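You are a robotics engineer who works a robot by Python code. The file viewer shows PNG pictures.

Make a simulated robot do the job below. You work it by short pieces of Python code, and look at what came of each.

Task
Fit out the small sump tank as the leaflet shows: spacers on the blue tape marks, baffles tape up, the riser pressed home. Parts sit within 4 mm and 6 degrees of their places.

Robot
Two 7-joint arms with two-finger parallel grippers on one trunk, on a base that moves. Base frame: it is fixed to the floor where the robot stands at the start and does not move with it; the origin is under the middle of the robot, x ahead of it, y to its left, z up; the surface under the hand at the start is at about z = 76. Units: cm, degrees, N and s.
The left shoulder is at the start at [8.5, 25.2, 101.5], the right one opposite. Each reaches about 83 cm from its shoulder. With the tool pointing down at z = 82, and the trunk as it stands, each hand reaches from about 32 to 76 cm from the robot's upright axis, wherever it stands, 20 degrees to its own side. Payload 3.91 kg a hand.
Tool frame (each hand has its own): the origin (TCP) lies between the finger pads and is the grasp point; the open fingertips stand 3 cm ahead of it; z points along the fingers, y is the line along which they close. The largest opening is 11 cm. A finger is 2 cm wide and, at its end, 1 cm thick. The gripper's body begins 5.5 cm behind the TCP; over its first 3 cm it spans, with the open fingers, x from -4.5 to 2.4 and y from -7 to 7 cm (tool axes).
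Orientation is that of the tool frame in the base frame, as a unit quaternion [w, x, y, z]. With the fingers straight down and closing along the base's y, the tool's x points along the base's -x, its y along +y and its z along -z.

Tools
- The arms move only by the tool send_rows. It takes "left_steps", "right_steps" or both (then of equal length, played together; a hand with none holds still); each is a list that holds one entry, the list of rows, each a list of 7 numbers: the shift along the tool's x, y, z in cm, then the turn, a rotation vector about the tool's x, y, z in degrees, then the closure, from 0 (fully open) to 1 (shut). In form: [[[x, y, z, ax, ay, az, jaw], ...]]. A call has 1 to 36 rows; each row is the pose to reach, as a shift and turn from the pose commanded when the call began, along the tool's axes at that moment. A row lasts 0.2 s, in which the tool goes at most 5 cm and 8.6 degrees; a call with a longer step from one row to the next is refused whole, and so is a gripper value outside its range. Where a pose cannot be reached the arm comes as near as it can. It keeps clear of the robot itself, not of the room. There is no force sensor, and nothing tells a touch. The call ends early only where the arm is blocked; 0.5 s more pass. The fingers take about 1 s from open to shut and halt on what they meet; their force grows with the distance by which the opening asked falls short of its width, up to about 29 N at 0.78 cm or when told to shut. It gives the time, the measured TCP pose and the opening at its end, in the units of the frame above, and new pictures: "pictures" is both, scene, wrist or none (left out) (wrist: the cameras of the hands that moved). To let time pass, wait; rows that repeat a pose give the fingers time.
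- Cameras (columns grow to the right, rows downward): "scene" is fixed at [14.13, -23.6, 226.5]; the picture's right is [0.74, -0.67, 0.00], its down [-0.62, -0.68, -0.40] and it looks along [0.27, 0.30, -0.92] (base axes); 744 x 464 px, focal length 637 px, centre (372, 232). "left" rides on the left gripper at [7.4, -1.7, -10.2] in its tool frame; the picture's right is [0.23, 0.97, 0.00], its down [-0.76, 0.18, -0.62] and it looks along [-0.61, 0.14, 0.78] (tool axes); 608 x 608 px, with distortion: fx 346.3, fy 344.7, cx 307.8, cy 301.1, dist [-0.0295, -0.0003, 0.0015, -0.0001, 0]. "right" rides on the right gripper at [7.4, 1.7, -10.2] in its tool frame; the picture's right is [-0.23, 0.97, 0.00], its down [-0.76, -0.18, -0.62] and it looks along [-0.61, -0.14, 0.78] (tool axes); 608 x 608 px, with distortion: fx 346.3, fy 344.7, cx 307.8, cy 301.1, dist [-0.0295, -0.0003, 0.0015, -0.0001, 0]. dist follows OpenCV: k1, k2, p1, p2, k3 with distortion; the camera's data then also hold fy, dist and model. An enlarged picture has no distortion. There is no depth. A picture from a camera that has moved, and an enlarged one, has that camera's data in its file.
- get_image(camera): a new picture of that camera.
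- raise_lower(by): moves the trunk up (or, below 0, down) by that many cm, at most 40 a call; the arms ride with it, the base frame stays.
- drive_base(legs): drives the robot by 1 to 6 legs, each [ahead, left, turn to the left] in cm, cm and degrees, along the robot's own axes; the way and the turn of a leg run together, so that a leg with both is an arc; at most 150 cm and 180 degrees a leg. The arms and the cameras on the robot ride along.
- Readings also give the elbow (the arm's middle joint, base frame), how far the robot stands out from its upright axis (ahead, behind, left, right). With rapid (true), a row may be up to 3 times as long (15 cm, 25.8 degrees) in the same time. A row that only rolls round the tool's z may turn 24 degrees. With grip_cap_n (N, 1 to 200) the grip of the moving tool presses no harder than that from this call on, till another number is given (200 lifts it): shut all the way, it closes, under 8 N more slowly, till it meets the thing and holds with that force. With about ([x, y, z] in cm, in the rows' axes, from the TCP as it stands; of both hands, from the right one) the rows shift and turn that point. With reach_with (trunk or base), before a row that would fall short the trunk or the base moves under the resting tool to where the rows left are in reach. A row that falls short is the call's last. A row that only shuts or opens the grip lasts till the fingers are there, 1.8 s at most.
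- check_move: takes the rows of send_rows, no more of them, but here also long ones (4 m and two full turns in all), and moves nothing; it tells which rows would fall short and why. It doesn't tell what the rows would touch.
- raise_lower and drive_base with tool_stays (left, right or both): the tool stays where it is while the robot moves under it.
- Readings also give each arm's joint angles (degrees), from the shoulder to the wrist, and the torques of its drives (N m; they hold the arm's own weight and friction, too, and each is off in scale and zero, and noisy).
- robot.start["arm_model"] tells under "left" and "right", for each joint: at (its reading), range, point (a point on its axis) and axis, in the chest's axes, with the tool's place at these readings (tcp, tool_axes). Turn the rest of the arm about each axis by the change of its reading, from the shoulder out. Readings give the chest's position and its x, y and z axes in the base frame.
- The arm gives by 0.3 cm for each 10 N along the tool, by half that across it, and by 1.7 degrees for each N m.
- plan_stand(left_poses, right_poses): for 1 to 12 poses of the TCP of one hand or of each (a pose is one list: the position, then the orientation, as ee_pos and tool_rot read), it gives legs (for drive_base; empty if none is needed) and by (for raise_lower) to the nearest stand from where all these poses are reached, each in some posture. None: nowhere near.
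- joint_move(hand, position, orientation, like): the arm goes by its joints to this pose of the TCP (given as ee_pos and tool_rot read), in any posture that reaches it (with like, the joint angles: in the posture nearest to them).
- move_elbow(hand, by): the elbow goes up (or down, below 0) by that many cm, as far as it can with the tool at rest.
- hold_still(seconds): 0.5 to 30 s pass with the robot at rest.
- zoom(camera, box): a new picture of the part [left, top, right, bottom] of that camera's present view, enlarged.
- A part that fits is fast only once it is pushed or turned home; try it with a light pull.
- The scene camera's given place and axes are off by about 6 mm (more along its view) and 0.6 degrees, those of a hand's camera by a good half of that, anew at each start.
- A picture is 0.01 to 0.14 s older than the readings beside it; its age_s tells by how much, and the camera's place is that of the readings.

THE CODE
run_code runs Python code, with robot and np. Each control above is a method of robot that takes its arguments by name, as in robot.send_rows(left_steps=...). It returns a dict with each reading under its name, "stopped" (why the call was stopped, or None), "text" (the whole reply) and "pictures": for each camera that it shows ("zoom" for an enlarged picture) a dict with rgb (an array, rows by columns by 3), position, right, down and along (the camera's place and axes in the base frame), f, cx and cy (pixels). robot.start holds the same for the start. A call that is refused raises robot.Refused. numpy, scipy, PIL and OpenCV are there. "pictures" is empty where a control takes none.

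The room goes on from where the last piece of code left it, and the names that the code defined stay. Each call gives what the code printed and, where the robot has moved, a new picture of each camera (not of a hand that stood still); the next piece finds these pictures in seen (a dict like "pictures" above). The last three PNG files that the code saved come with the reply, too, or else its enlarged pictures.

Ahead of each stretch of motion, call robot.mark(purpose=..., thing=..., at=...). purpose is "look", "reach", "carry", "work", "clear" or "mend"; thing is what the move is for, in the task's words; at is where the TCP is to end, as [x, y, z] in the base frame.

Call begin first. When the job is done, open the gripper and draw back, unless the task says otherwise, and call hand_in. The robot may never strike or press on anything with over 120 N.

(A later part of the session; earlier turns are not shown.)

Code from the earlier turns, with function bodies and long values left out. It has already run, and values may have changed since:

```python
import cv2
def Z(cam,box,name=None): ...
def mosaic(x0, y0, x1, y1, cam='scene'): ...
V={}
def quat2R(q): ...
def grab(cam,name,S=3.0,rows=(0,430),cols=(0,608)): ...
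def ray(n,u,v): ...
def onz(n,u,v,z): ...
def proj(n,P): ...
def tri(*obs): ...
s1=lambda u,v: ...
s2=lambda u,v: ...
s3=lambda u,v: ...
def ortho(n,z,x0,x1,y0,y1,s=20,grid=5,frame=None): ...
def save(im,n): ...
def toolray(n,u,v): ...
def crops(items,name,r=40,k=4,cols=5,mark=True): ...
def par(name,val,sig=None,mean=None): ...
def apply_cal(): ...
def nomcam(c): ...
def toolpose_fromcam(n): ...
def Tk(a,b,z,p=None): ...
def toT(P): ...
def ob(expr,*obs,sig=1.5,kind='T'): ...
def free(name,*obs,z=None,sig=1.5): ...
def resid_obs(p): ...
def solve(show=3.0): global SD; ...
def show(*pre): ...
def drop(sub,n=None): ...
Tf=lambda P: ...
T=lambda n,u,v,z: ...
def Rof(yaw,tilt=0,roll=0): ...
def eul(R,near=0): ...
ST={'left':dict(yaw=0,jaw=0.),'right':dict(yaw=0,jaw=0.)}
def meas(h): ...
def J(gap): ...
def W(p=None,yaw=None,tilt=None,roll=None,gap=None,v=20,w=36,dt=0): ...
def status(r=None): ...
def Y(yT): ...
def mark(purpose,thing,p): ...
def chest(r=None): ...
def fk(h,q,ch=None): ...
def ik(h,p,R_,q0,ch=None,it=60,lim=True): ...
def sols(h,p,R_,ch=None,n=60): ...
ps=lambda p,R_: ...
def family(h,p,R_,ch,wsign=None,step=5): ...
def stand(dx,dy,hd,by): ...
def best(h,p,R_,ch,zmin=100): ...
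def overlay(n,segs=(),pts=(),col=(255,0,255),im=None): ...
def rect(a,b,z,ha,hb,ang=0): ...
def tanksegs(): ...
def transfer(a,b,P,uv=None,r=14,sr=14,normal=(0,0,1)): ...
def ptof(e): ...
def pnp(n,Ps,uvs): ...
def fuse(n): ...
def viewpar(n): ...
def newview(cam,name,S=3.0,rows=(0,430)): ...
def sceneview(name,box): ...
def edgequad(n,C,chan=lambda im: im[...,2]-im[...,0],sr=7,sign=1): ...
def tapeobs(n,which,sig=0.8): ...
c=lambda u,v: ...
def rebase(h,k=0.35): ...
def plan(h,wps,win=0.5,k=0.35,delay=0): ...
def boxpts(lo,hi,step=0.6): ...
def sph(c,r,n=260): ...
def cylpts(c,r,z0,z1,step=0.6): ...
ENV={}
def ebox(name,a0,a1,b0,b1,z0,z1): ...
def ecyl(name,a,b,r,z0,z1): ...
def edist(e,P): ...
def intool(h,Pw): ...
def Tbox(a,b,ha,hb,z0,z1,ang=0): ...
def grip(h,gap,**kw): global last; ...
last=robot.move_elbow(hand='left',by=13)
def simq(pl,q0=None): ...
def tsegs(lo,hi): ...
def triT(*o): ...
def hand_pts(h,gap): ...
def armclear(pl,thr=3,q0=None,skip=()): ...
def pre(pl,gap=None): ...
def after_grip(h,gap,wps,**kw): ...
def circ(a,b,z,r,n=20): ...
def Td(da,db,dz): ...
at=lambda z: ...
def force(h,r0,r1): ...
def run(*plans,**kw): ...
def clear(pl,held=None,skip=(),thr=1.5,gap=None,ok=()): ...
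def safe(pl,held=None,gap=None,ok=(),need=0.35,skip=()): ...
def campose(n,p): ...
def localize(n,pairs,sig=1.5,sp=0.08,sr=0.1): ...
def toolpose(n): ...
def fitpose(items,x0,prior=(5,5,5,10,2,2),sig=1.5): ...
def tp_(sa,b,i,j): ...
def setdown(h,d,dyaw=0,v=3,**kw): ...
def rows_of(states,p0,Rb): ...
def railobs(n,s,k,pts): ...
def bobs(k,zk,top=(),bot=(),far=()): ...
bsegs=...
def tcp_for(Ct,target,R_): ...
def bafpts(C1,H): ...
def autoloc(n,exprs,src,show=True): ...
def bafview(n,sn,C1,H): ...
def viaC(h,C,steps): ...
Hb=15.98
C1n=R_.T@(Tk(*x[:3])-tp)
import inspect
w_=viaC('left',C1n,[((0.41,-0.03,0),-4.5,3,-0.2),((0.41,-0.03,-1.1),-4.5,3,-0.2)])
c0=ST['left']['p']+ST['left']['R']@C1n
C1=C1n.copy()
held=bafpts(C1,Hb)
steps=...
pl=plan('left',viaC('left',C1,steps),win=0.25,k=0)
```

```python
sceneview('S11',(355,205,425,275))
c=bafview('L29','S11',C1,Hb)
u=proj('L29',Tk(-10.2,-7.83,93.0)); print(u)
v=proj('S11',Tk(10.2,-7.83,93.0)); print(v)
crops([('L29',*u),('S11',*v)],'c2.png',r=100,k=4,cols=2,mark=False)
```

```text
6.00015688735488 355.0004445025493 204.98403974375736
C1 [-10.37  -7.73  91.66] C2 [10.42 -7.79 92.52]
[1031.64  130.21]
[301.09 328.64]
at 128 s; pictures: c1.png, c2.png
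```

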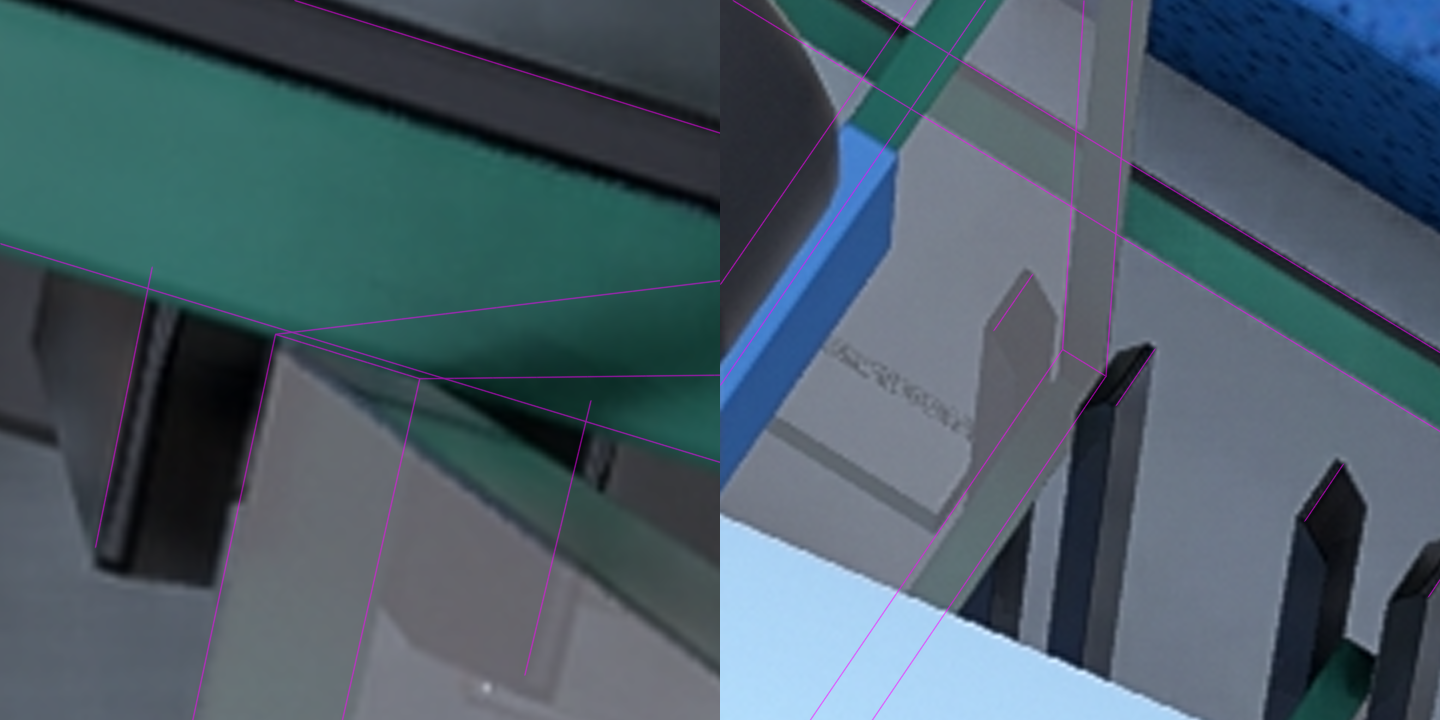

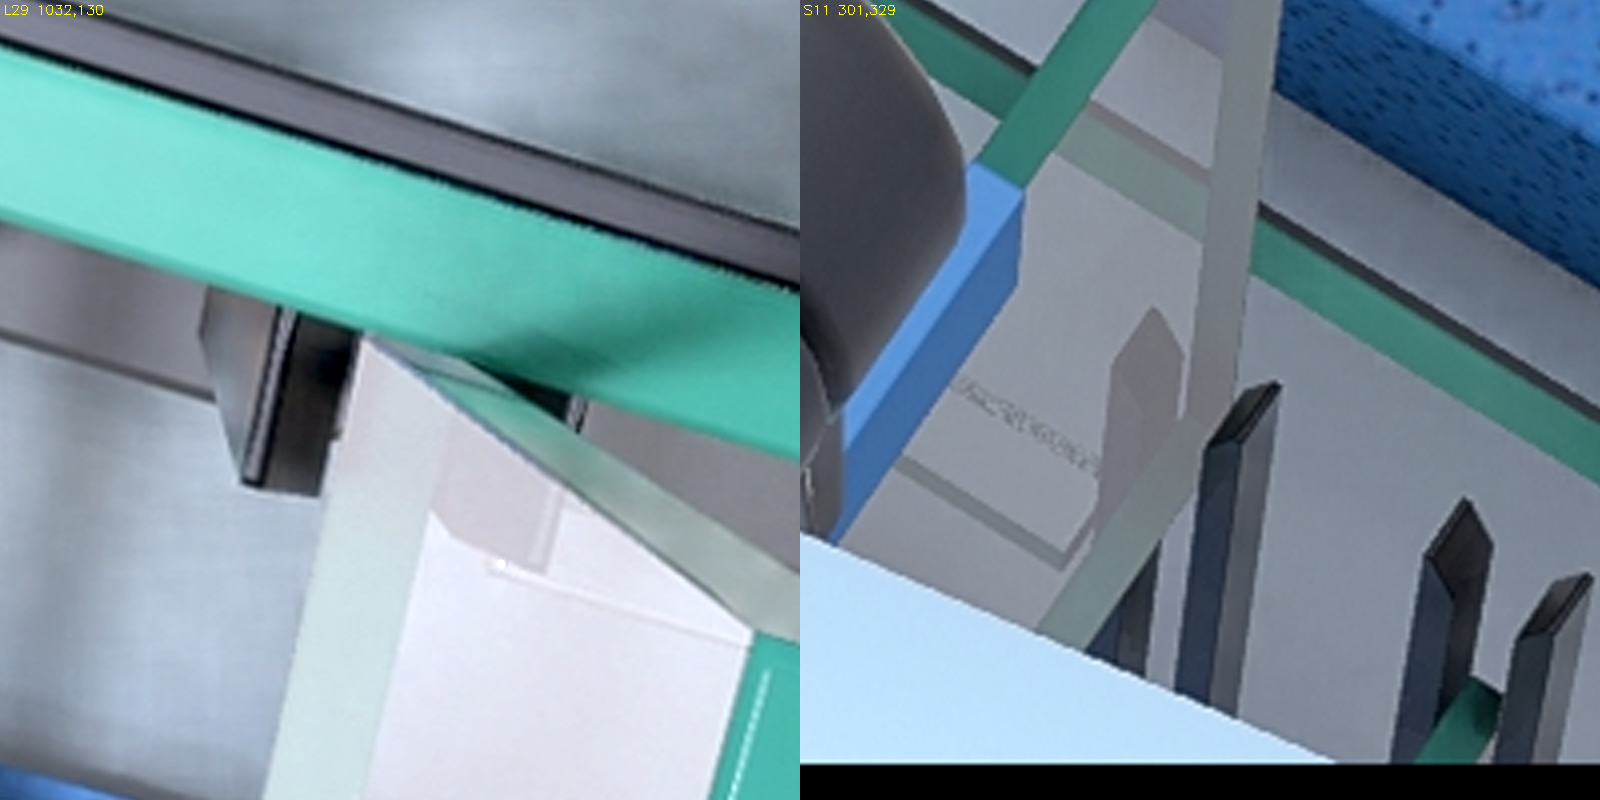

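```python
steps=[((-0.01,-0.05,-11.1),-2.3,9),((-0.01,-0.05,-12.5),-2.3,3)]
pl=plan('left',viaC('left',C1,steps),win=0.4,k=0)
if safe(pl,held,0.5,ok=('held-',)):
    r0=last
    mark('carry','blue baffle',pl['states'][-1][:3])
    r=run(pl); status(); print(force('left',r0,r))
    newview('left','L30'); sceneview('S12',(355,205,425,275))
    print(toT(toolpose('L30')[0]))
    c=bafview('L30','S12',C1,Hb)
```

```text
left 11 rows; clearance: held-wallN -0.33@6.0, held-railF2r -0.02@11.0, held-wallF 0.0@0.0, held-railN2r 0.05@11.0, held-railN2l 0.06@0.0, held-railF2l 0.13@0.0, held-spNR 0.18@11.0, held-spFR 0.56@11.0, held-ledge3N 0.59@3.5, held-ledge3F 0.66@3.5, held-floor 1.31@11.0
  arm: clear | margin [27. 37. 36. 29. 52. 36. 76.] elbow z min 125 end [ 133.   14. -111.  115.   97.  -68.   96.   -4.   21.  125.]
11 rows
left base [39.42  5.15 94.61] T [-3.14 -7.87 94.61] yawT/tilt/roll [-0.27 -2.08  0.03] err [-0.01  0.02  0.01] gap 0.49 
    q [132.9, 14.2, -111.8, 114.8, 97.4, -67.7, 96.1] elbow [31.16, 33.06, 124.92] tq [15.66, 1.02, 9.67, -2.04, -0.24, 0.06, 0.02]
right base [60.25 -2.08 99.95] T [ 15.21 -20.09  99.95] yawT/tilt/roll [-90.08  30.11   0.16] err [-0.14  0.18 -0.05] gap 0.8 
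    q [112.4, 34.2, -85.1, 84.3, -72.2, 70.7, -43.1] elbow [46.8, -37.45, 114.47] tq [18.61, 1.04, 6.49, 0.04, 0.19, -0.37, -0.07]
t 130.3 stopped None chest [6.46, -5.23, 116.56] base [2.74, -6.31, 14.1]
left base [39.42  5.15 94.61] T [-3.14 -7.87 94.61] yawT/tilt/roll [-0.27 -2.08  0.03] err [-0.01  0.02  0.01] gap 0.49 
    q [132.9, 14.2, -111.8, 114.8, 97.4, -67.7, 96.1] elbow [31.16, 33.06, 124.92] tq [15.66, 1.02, 9.67, -2.04, -0.24, 0.06, 0.02]
right base [60.25 -2.08 99.95] T [ 15.21 -20.09  99.95] yawT/tilt/roll [-90.08  30.11   0.16] err [-0.14  0.18 -0.05] gap 0.8 
    q [112.4, 34.2, -85.1, 84.3, -72.2, 70.7, -43.1] elbow [46.8, -37.45, 114.47] tq [18.61, 1.04, 6.49, 0.04, 0.19, -0.37, -0.07]
t 130.3 stopped None chest [6.46, -5.23, 116.56] base [2.74, -6.31, 14.1]
[-4.59 -0.38  2.86]
6.00015688735488 355.0004445025493 204.98403974375736
[-3.15 -7.85 94.66]
C1 [-10.41  -7.79  79.26] C2 [10.39 -7.89 80.02]
at 130 s; pictures: scene, left, c1.png
```

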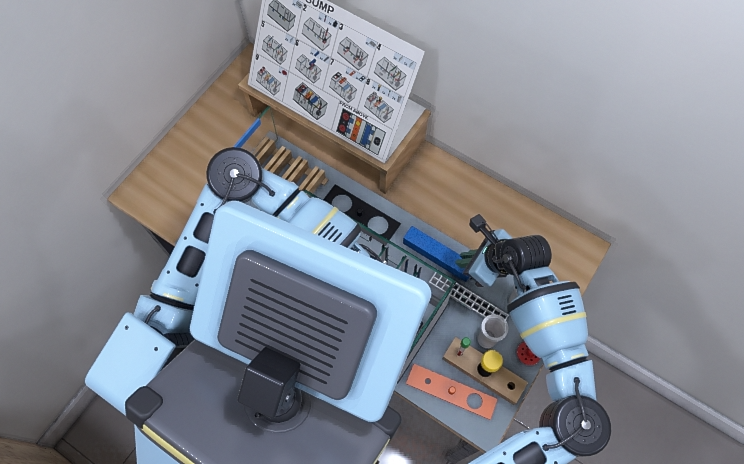

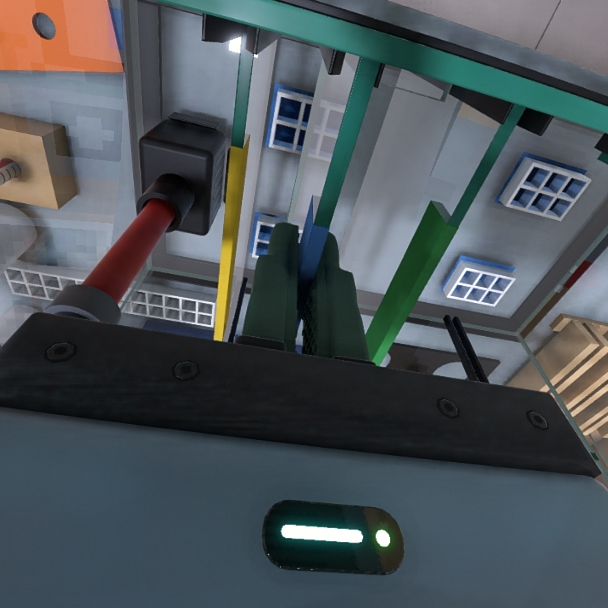

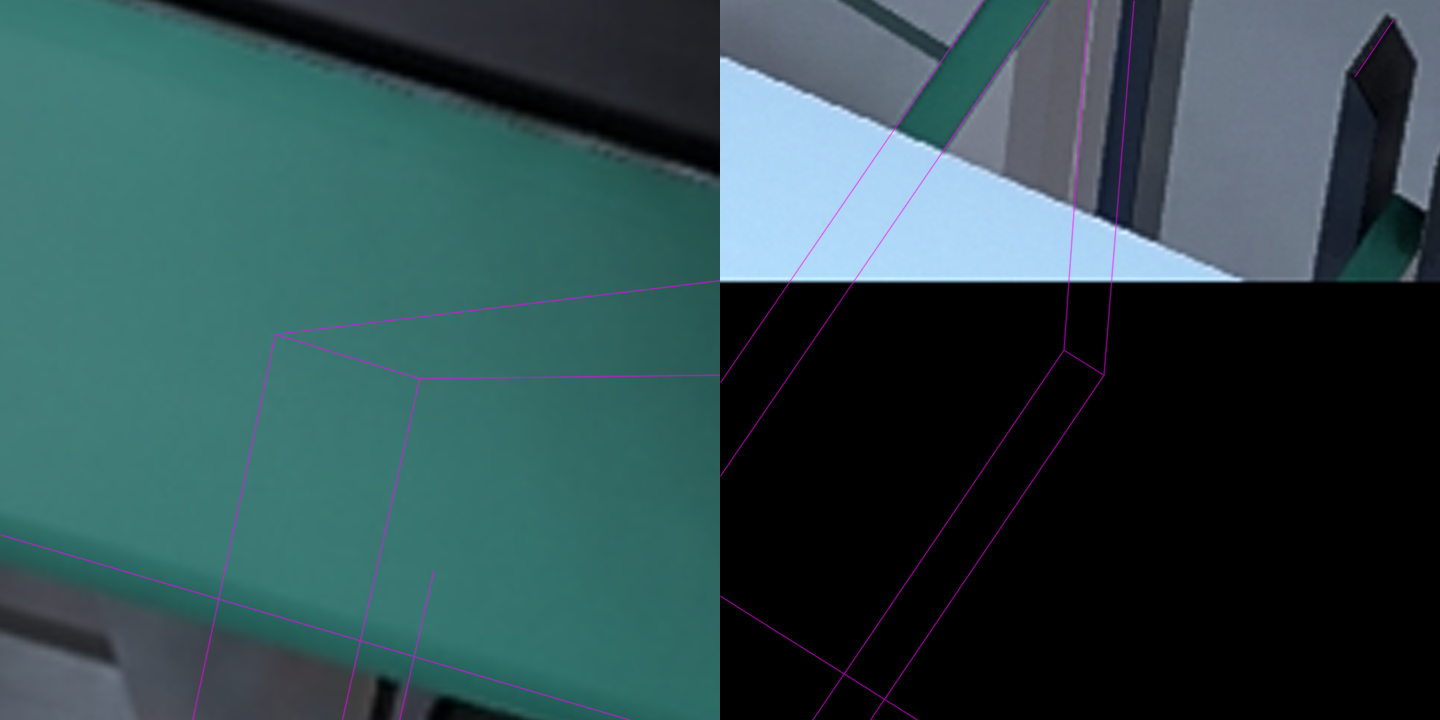

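```python
ebox('tB2',-10.4,10.4,-7.83-.25,-7.83+.25,79.1,95.15)
p0=toT(ST['left']['p']); G=Tk(13.7,42.0,92.7)
pl=after_grip('left',2.6,[W(Tk(p0[0],p0[1],102.5),tilt=0,v=16),W(Tk(13.7,42.0,101.5),Y(0),0,0,v=32),W(G,v=13)],k=0)
if safe(pl,ok=('f',),need=0.35):
    print(hand_pts('left',2.6).keys())
    print(toT(pl['states'][:,:3]))
```

```text
left 18 rows; clearance: fing-bafB1 0.7@18.0, fing-tB2 0.99@1.5
  arm: clear | margin [30. 37. 30. 27. 56. 28. 76.] elbow z min 118 end [ 127.   59. -117.   69.  102.  -76.    7.  -16.   43.  118.]
dict_keys(['fing', 'body', 'cam', 'wrist'])
[[ -3.13  -7.89  94.6 ]
 [ -3.13  -7.89  95.23]
 [ -3.13  -7.89  97.05]
 [ -3.04  -7.6   99.81]
 [ -2.28  -5.35 101.7 ]
 [ -0.76  -0.85 102.35]
 [  1.23   5.05 102.24]
 [  3.23  10.96 102.12]
 [  5.22  16.87 102.  ]
 [  7.22  22.79 101.89]
 [  9.21  28.7  101.77]
 [ 11.21  34.61 101.65]
 [ 12.77  39.25 101.01]
 [ 13.58  41.64  99.45]
 [ 13.7   42.    97.06]
 [ 13.7   42.    94.69]
 [ 13.7   42.    93.21]
 [ 13.7   42.    92.7 ]]
at 130 s; pictures: scene
```

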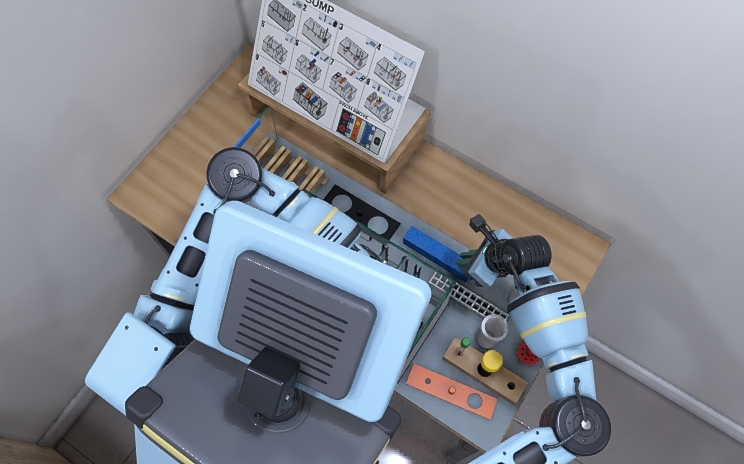

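```python
sceneview('S13',(215,85,305,185))
S=bsegs(5.0,41.69,42.04,77.72,93.70)
im=cv2.addWeighted(V['S13']['rgb'],.5,overlay('S13',S),.5,0)
save(cv2.resize(im,None,fx=1.7,fy=1.7,interpolation=cv2.INTER_CUBIC),'c1.png')
```

```text
6.00015688735488 215.00410511177932 84.98717740881162
at 130 s; pictures: c1.png
```

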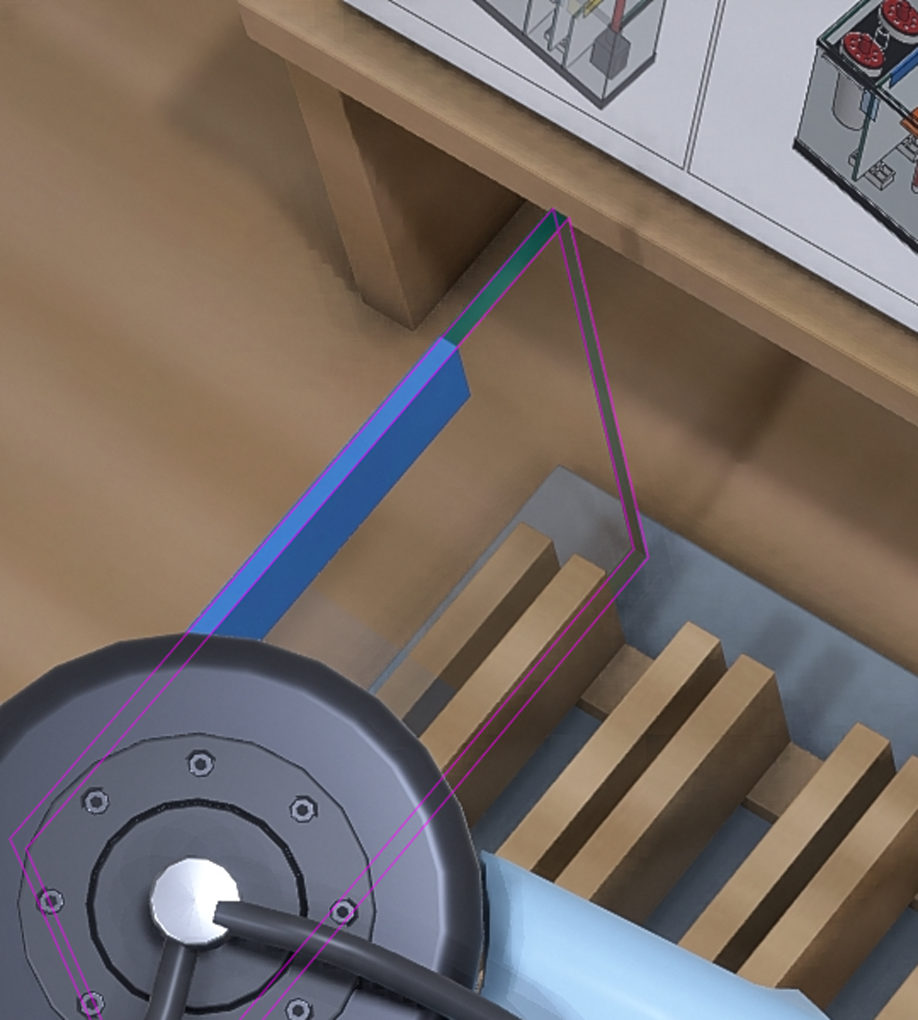

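```python
mark('clear','blue baffle',ST['left']['p'])
grip('left',2.6)
G=Tk(13.7,41.97,92.7)
pl=plan('left',[W(Tk(p0[0],p0[1],102.5),tilt=0,v=16),W(Tk(13.7,41.8,101.5),Y(0),0,0,v=32),W(G,v=13)],k=0)
if safe(pl):
    mark('reach','blue baffle',G)
    r=run(pl); status()
    newview('left','L31')
    S=bsegs(5.0,41.69,42.04,77.72,93.70)
    save(cv2.addWeighted(V['L31']['rgb'],.5,overlay('L31',S),.5,0)[:1000,400:1500],'c1.png')
```

```text
left gap 2.56 stopped None
left 17 rows; clearance: fing-bafB1 0.73@17.0, fing-tB2 0.99@0.5
  arm: clear | margin [30. 37. 30. 28. 56. 28. 76.] elbow z min 118 end [ 127.   59. -117.   69.  102.  -76.    7.  -16.   43.  118.]
Traceback (most recent call last):
  File "code79", line 8, in <module>
    r=run(pl); status()
  File "code43", line 5, in run
    r=_run(*plans,**kw)
  File "code14", line 48, in run
    r=robot.send_rows(**{p['h']+'_steps':[rows_of(p['states'][ch],p['p0'],p['Rb'])] for p in plans},**kw)
Refused: row 6 steps farther than a row can; nothing moved
at 131 s; pictures: scene, left
```

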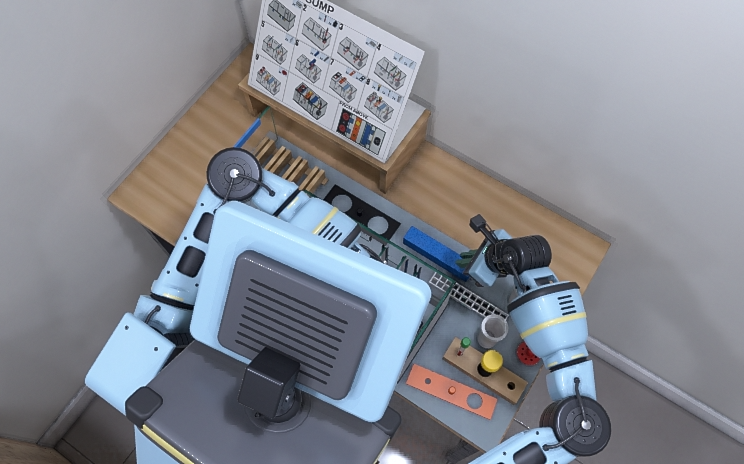

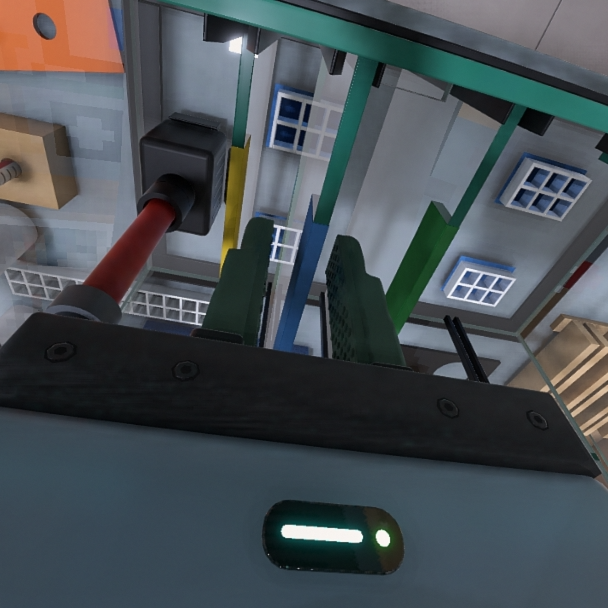

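```python
newview('left','L31')
S=bsegs(-10.405,-7.83,-7.83,79.16,95.14)+tanksegs()
a=cv2.addWeighted(V['L30']['rgb'],.6,overlay('L30',S),.4,0)[:900,600:1400]
b=cv2.addWeighted(V['L31']['rgb'],.6,overlay('L31',S),.4,0)[:900,600:1400]
save(np.hstack([a,b]),'c1.png')
```

```text
at 131 s; pictures: c1.png
```

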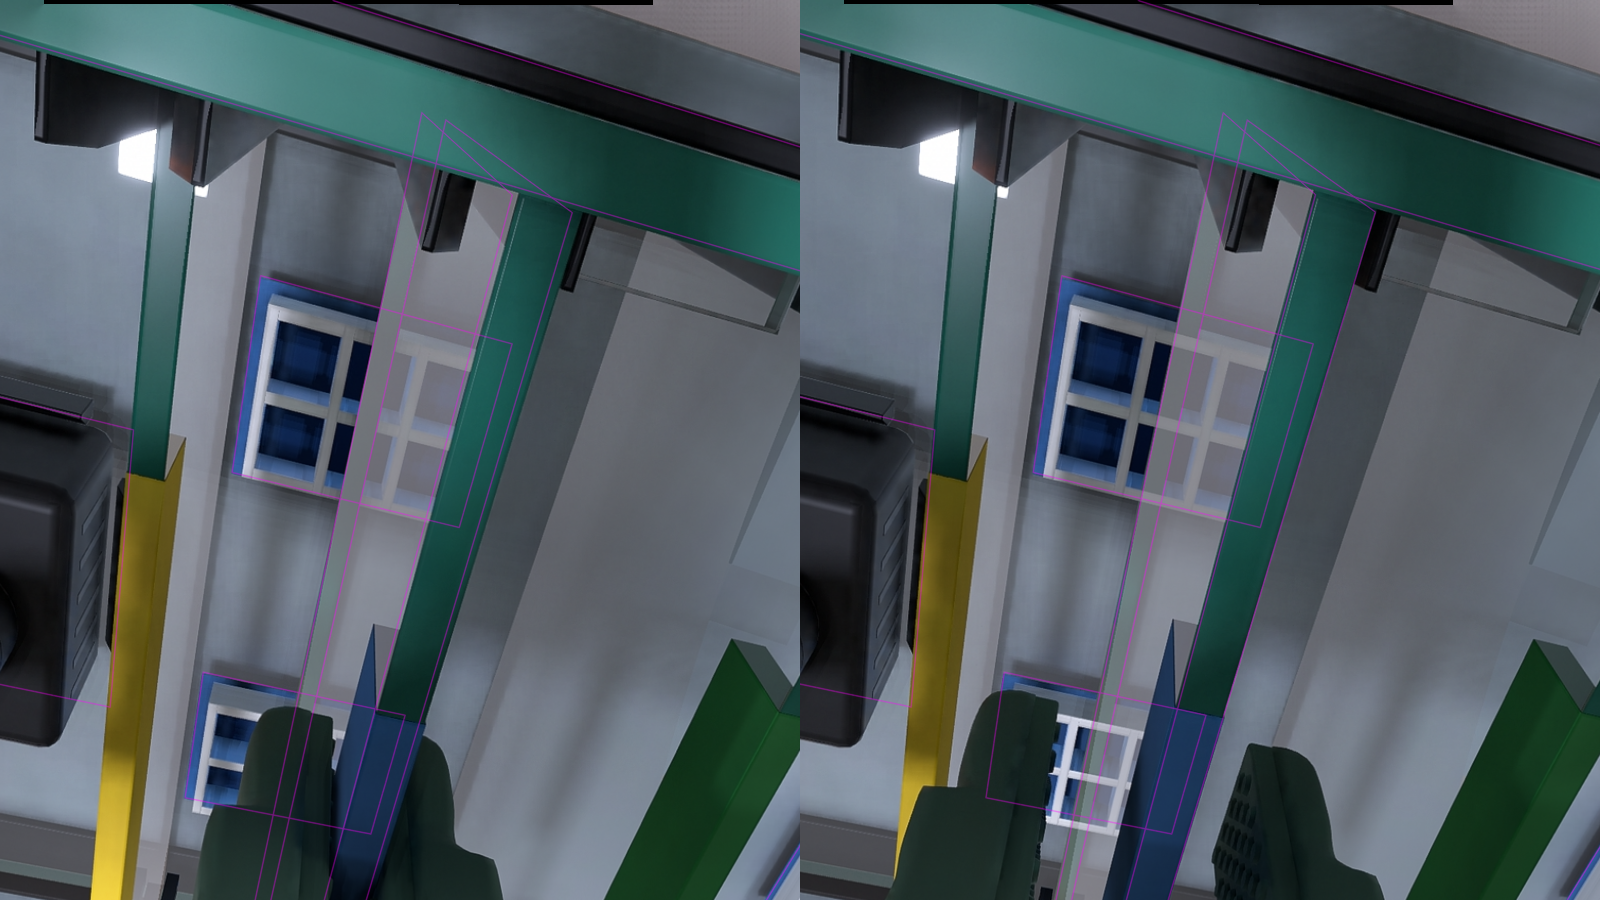

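```python
pl=plan('left',[W(Tk(p0[0],p0[1],102.5),tilt=0,v=16),W(Tk(13.7,41.8,101.5),Y(0),0,0,v=23.5),W(G,v=13)],k=0)
if safe(pl):
    mark('reach','blue baffle',G)
    r=run(pl); status()
    newview('left','L32')
    S=bsegs(5.0,41.69,42.04,77.72,93.70)
    save(cv2.addWeighted(V['L32']['rgb'],.5,overlay('L32',S),.5,0)[:1000,400:1500],'c1.png')
```

```text
left 20 rows; clearance: fing-bafB1 0.73@20.0, fing-tB2 0.99@0.5
  arm: clear | margin [30. 37. 30. 28. 56. 28. 76.] elbow z min 118 end [ 126.   59. -117.   69.  102.  -76.    7.  -16.   43.  118.]
20 rows
left base [43.04 57.62 92.63] T [13.52 42.02 92.63] yawT/tilt/roll [ 0.18  0.31 -0.27] err [-0.19  0.   -0.07] gap 2.56 
    q [127.7, 59.5, -117.1, 69.4, 101.7, -77.2, 7.5] elbow [13.68, 50.87, 118.05] tq [14.46, -3.53, 8.32, -2.21, -0.01, 0.03, -0.04]
right base [60.23 -2.09 99.98] T [ 15.19 -20.09  99.98] yawT/tilt/roll [-90.08  30.11   0.16] err [-0.16  0.17 -0.02] gap 0.8 
    q [113.3, 34.3, -84.8, 84.7, -72.0, 71.2, -42.6] elbow [46.8, -37.61, 114.38] tq [18.37, 1.15, 7.07, 0.04, 0.27, -0.4, -0.05]
t 135.2 stopped None chest [6.62, -5.19, 115.92] base [2.74, -6.31, 14.1]
left base [43.04 57.62 92.63] T [13.52 42.02 92.63] yawT/tilt/roll [ 0.18  0.31 -0.27] err [-0.19  0.   -0.07] gap 2.56 
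    q [127.7, 59.5, -117.1, 69.4, 101.7, -77.2, 7.5] elbow [13.68, 50.87, 118.05] tq [14.46, -3.53, 8.32, -2.21, -0.01, 0.03, -0.04]
right base [60.23 -2.09 99.98] T [ 15.19 -20.09  99.98] yawT/tilt/roll [-90.08  30.11   0.16] err [-0.16  0.17 -0.02] gap 0.8 
    q [113.3, 34.3, -84.8, 84.7, -72.0, 71.2, -42.6] elbow [46.8, -37.61, 114.38] tq [18.37, 1.15, 7.07, 0.04, 0.27, -0.4, -0.05]
t 135.2 stopped None chest [6.62, -5.19, 115.92] base [2.74, -6.31, 14.1]
at 135 s; pictures: scene, left, c1.png
```

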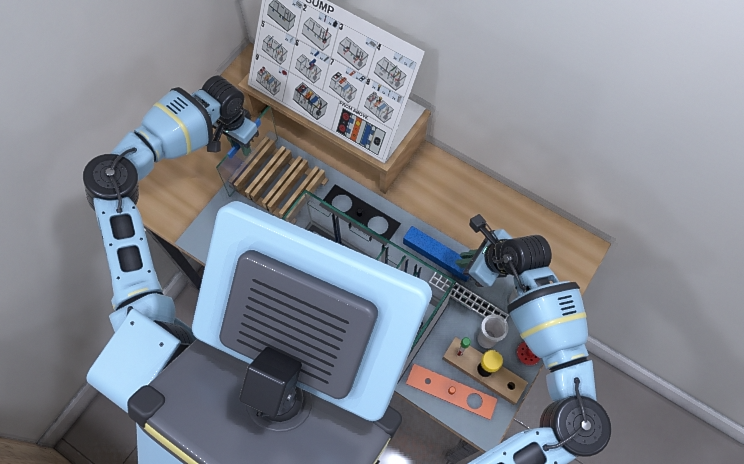

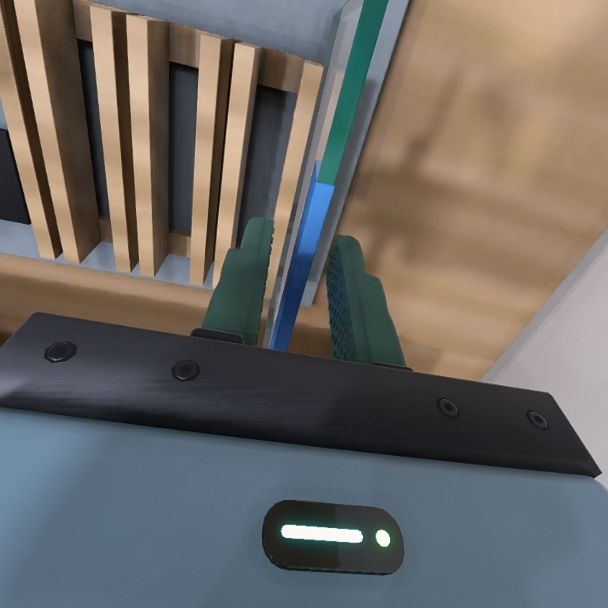

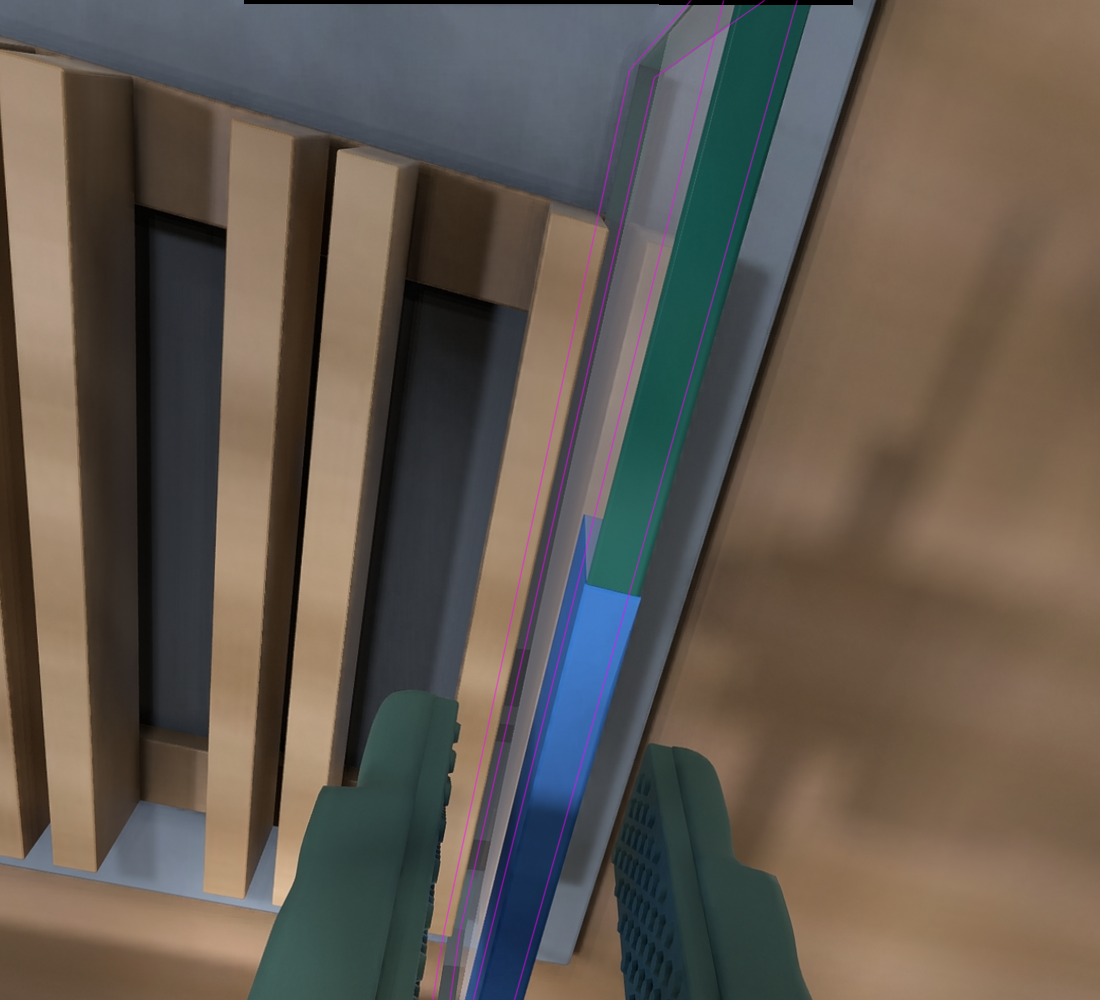

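```python
g=grip('left',0)
newview('left','L33')
pm,Rm=meas('left')
C1=Rm.T@(Tk(5.0,42.0,77.72)-pm); C1[1]=0; print('C1',C1)
c=bafview('L33',None,C1,Hb)
print(status())
```

```text
left gap 0.48 stopped None
C1 [ 8.48  0.   14.94]
C1 [ 5.   42.12 77.75] C2 [25.81 42.14 77.68]
left base [43.05 57.64 92.63] T [13.53 42.04 92.63] yawT/tilt/roll [ 0.07  0.2  -0.26] err [-0.18  0.02 -0.07] gap 0.48 
    q [127.8, 59.5, -117.2, 69.5, 101.6, -77.2, 7.5] elbow [13.68, 50.87, 118.05] tq [15.15, -3.11, 8.1, -1.43, 0.12, -0.01, 0.04]
right base [60.24 -2.09 99.96] T [ 15.2  -20.1   99.96] yawT/tilt/roll [-90.08  30.11   0.16] err [-0.15  0.17 -0.04] gap 0.8 
    q [113.3, 34.3, -84.8, 84.6, -72.0, 71.2, -42.6] elbow [46.8, -37.61, 114.38] tq [18.23, 0.92, 7.11, 0.06, 0.28, -0.31, -0.05]
t 135.9 stopped None chest [6.63, -5.18, 115.92] base [2.74, -6.31, 14.1]
None
at 136 s; pictures: scene, left, c1.png
```

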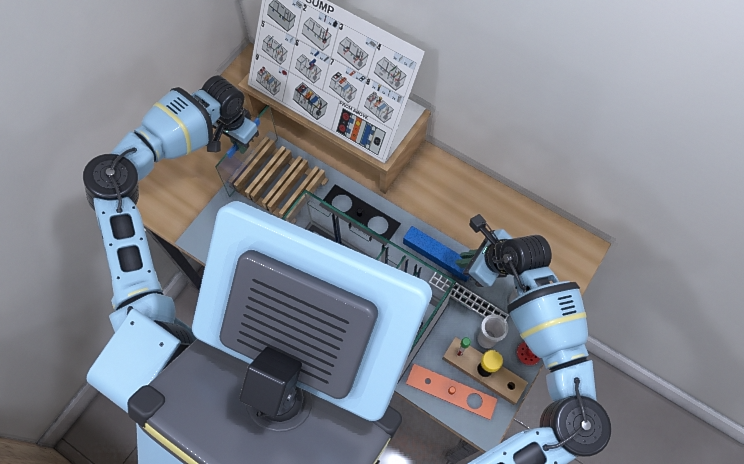

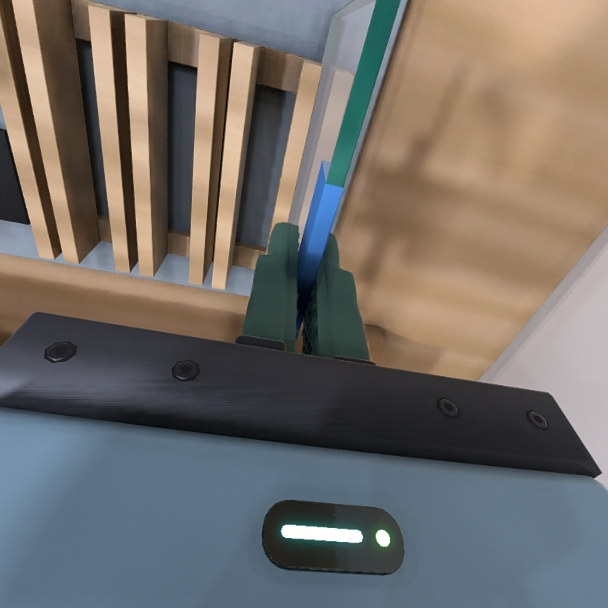

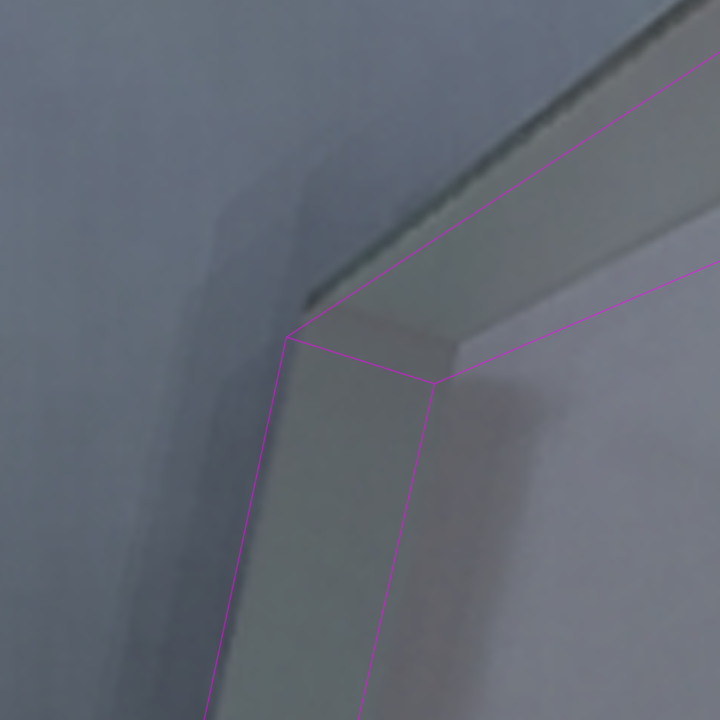

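```python
C1=np.array([8.58,0.03,14.94]); held=bafpts(C1,Hb); ENV.pop('bafB1',None)
Rg=Rof(Y(0),-2.2,0); H=tcp_for(C1,Tk(-10.2,11.18,96.75),Rg); print(toT(H))
p0=toT(ST['left']['p'])
pl=plan('left',[W(Tk(p0[0],p0[1],98.5),v=12),W(Tk(8.5,31,113.2),v=20),W(H+Td(0.5,3,1.2),Y(0),-2.2,0,v=18),W(H,v=8)],k=0,win=0.7)
if safe(pl,held,0.5,ok=('held-rack',)):
    mark('carry','blue baffle',H)
    r=run(pl); status()
    newview('left','L34'); sceneview('S14',(290,170,370,250))
    c=bafview('L34','S14',C1,Hb)
```

```text
[ -2.2   11.15 112.01]
left 18 rows; clearance: held-rack -2.24@0.0, held-table 0.96@0.0, held-wallN 1.04@18.0
  arm: clear | margin [ 15.  72.  30.  23.  47.  15. 103.] elbow z min 118 end [ 155.   49. -106.  121.  117.  -89.   69.  -16.   39.  130.]
18 rows
left base [ 35.78  23.78 111.99] T [ -1.99  11.08 111.99] yawT/tilt/roll [-0.16 -2.08  0.03] err [ 0.22 -0.02 -0.02] gap 0.48 
    q [150.4, 49.7, -101.9, 121.4, 115.3, -90.9, 69.9] elbow [15.35, 46.99, 128.53] tq [12.65, -3.48, 9.17, -3.91, -0.09, 0.09, 0.02]
right base [60.25 -2.08 99.96] T [ 15.21 -20.09  99.96] yawT/tilt/roll [-90.08  30.11   0.16] err [-0.14  0.18 -0.04] gap 0.8 
    q [112.8, 34.2, -84.9, 84.5, -72.1, 70.9, -42.9] elbow [46.82, -37.71, 114.61] tq [18.1, 1.57, 7.1, 0.33, 0.24, -0.32, -0.09]
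t 140.0 stopped None chest [6.49, -5.21, 116.29] base [2.74, -6.31, 14.1]
left base [ 35.78  23.78 111.99] T [ -1.99  11.08 111.99] yawT/tilt/roll [-0.16 -2.08  0.03] err [ 0.22 -0.02 -0.02] gap 0.48 
    q [150.4, 49.7, -101.9, 121.4, 115.3, -90.9, 69.9] elbow [15.35, 46.99, 128.53] tq [12.65, -3.48, 9.17, -3.91, -0.09, 0.09, 0.02]
right base [60.25 -2.08 99.96] T [ 15.21 -20.09  99.96] yawT/tilt/roll [-90.08  30.11   0.16] err [-0.14  0.18 -0.04] gap 0.8 
    q [112.8, 34.2, -84.9, 84.5, -72.1, 70.9, -42.9] elbow [46.82, -37.71, 114.61] tq [18.1, 1.57, 7.1, 0.33, 0.24, -0.32, -0.09]
t 140.0 stopped None chest [6.49, -5.21, 116.29] base [2.74, -6.31, 14.1]
6.00015688735488 290.0021440711204 169.98495489606483
C1 [-10.08  11.15  96.73] C2 [10.71 11.12 97.47]
at 140 s; pictures: scene, left, c1.png
```

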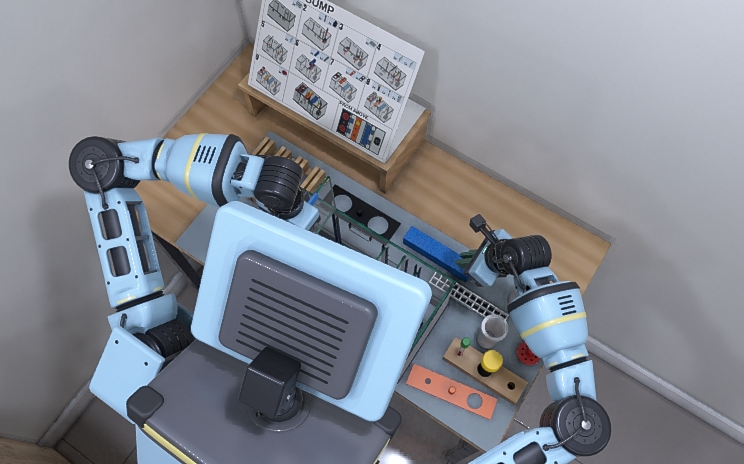

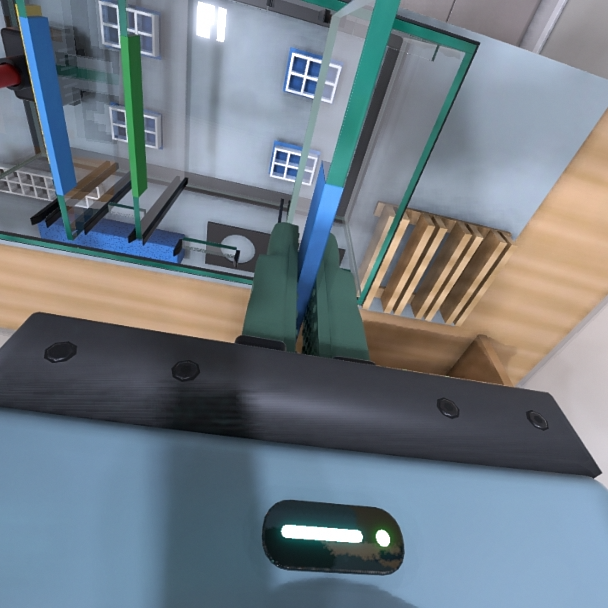

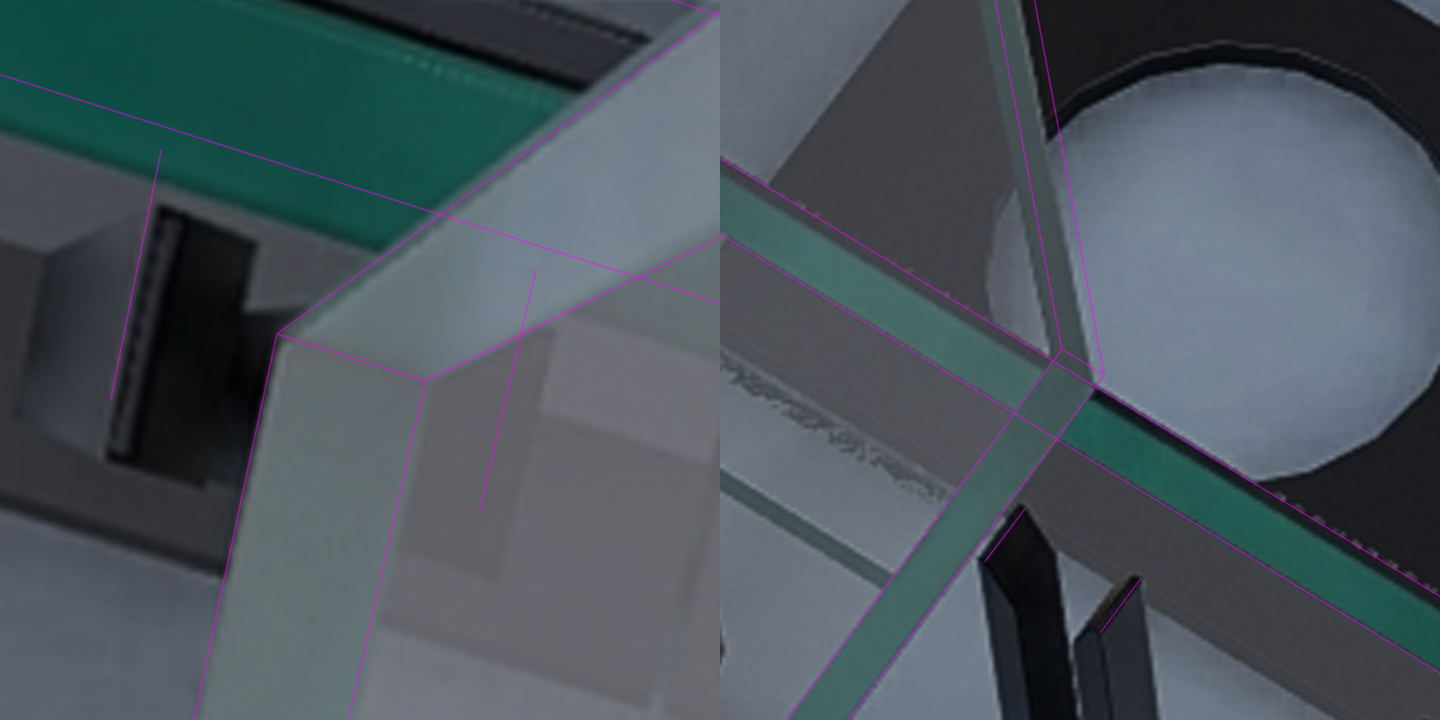

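```python
steps=[((0,0.03,-1.1),-2.2,2.5,0.1),((-0.27,0.03,-1.45),-2.2,1.3,0.1),((-0.23,0.03,-2.3),-2.0,2,0.1),((-0.185,0.03,-5),0.0,3.5,0.1)]
pl=plan('left',viaC('left',C1,steps),win=0.25,k=0)
if safe(pl,held,0.5,ok=('held-wall','held-rail')):
    r0=last
    mark('carry','blue baffle',Tk(-1.8,11.18,94.1))
    r=run(pl); print(force('left',r0,r))
    newview('left','L35'); sceneview('S15',(290,170,370,250))
    c=bafview('L35','S15',C1,Hb)
```

```text
left 12 rows; clearance: held-wallN -0.01@5.0, held-wallF 0.04@12.0, held-railF0l 0.05@12.0, held-railN0l 0.08@8.5, held-railN0r 0.08@12.0, held-railF0r 0.11@9.0, held-ledge1F 1.14@10.0, held-ledge1N 1.18@12.0
  arm: clear | margin [ 20.  73.  41.  20.  49.  24. 101.] elbow z min 127 end [ 145.   50. -106.  123.  110.  -86.   70.  -15.   39.  127.]
12 rows
left base [ 35.88  23.95 106.68] T [ -1.85  11.22 106.68] yawT/tilt/roll [-0.04  0.27  0.31] err [-0.05  0.01 -0.01] gap 0.48 
    q [144.3, 50.5, -104.5, 123.5, 110.1, -87.0, 70.4] elbow [15.98, 47.86, 126.19] tq [13.1, -3.32, 9.41, -3.5, 0.07, 0.02, -0.02]
right base [60.27 -2.07 99.95] T [ 15.23 -20.09  99.95] yawT/tilt/roll [-90.08  30.11   0.16] err [-0.12  0.19 -0.05] gap 0.8 
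    q [112.8, 34.2, -84.9, 84.5, -72.1, 70.9, -42.9] elbow [46.82, -37.71, 114.61] tq [17.73, 0.75, 6.96, 0.15, 0.22, -0.33, -0.03]
t 142.7 stopped None chest [6.51, -5.2, 116.29] base [2.74, -6.31, 14.1]
[-1.75  0.06  1.57]
6.00015688735488 290.0021440711204 169.98495489606483
C1 [-10.53  11.14  91.84] C2 [10.28 11.13 91.77]
at 143 s; pictures: scene, left, c1.png
```

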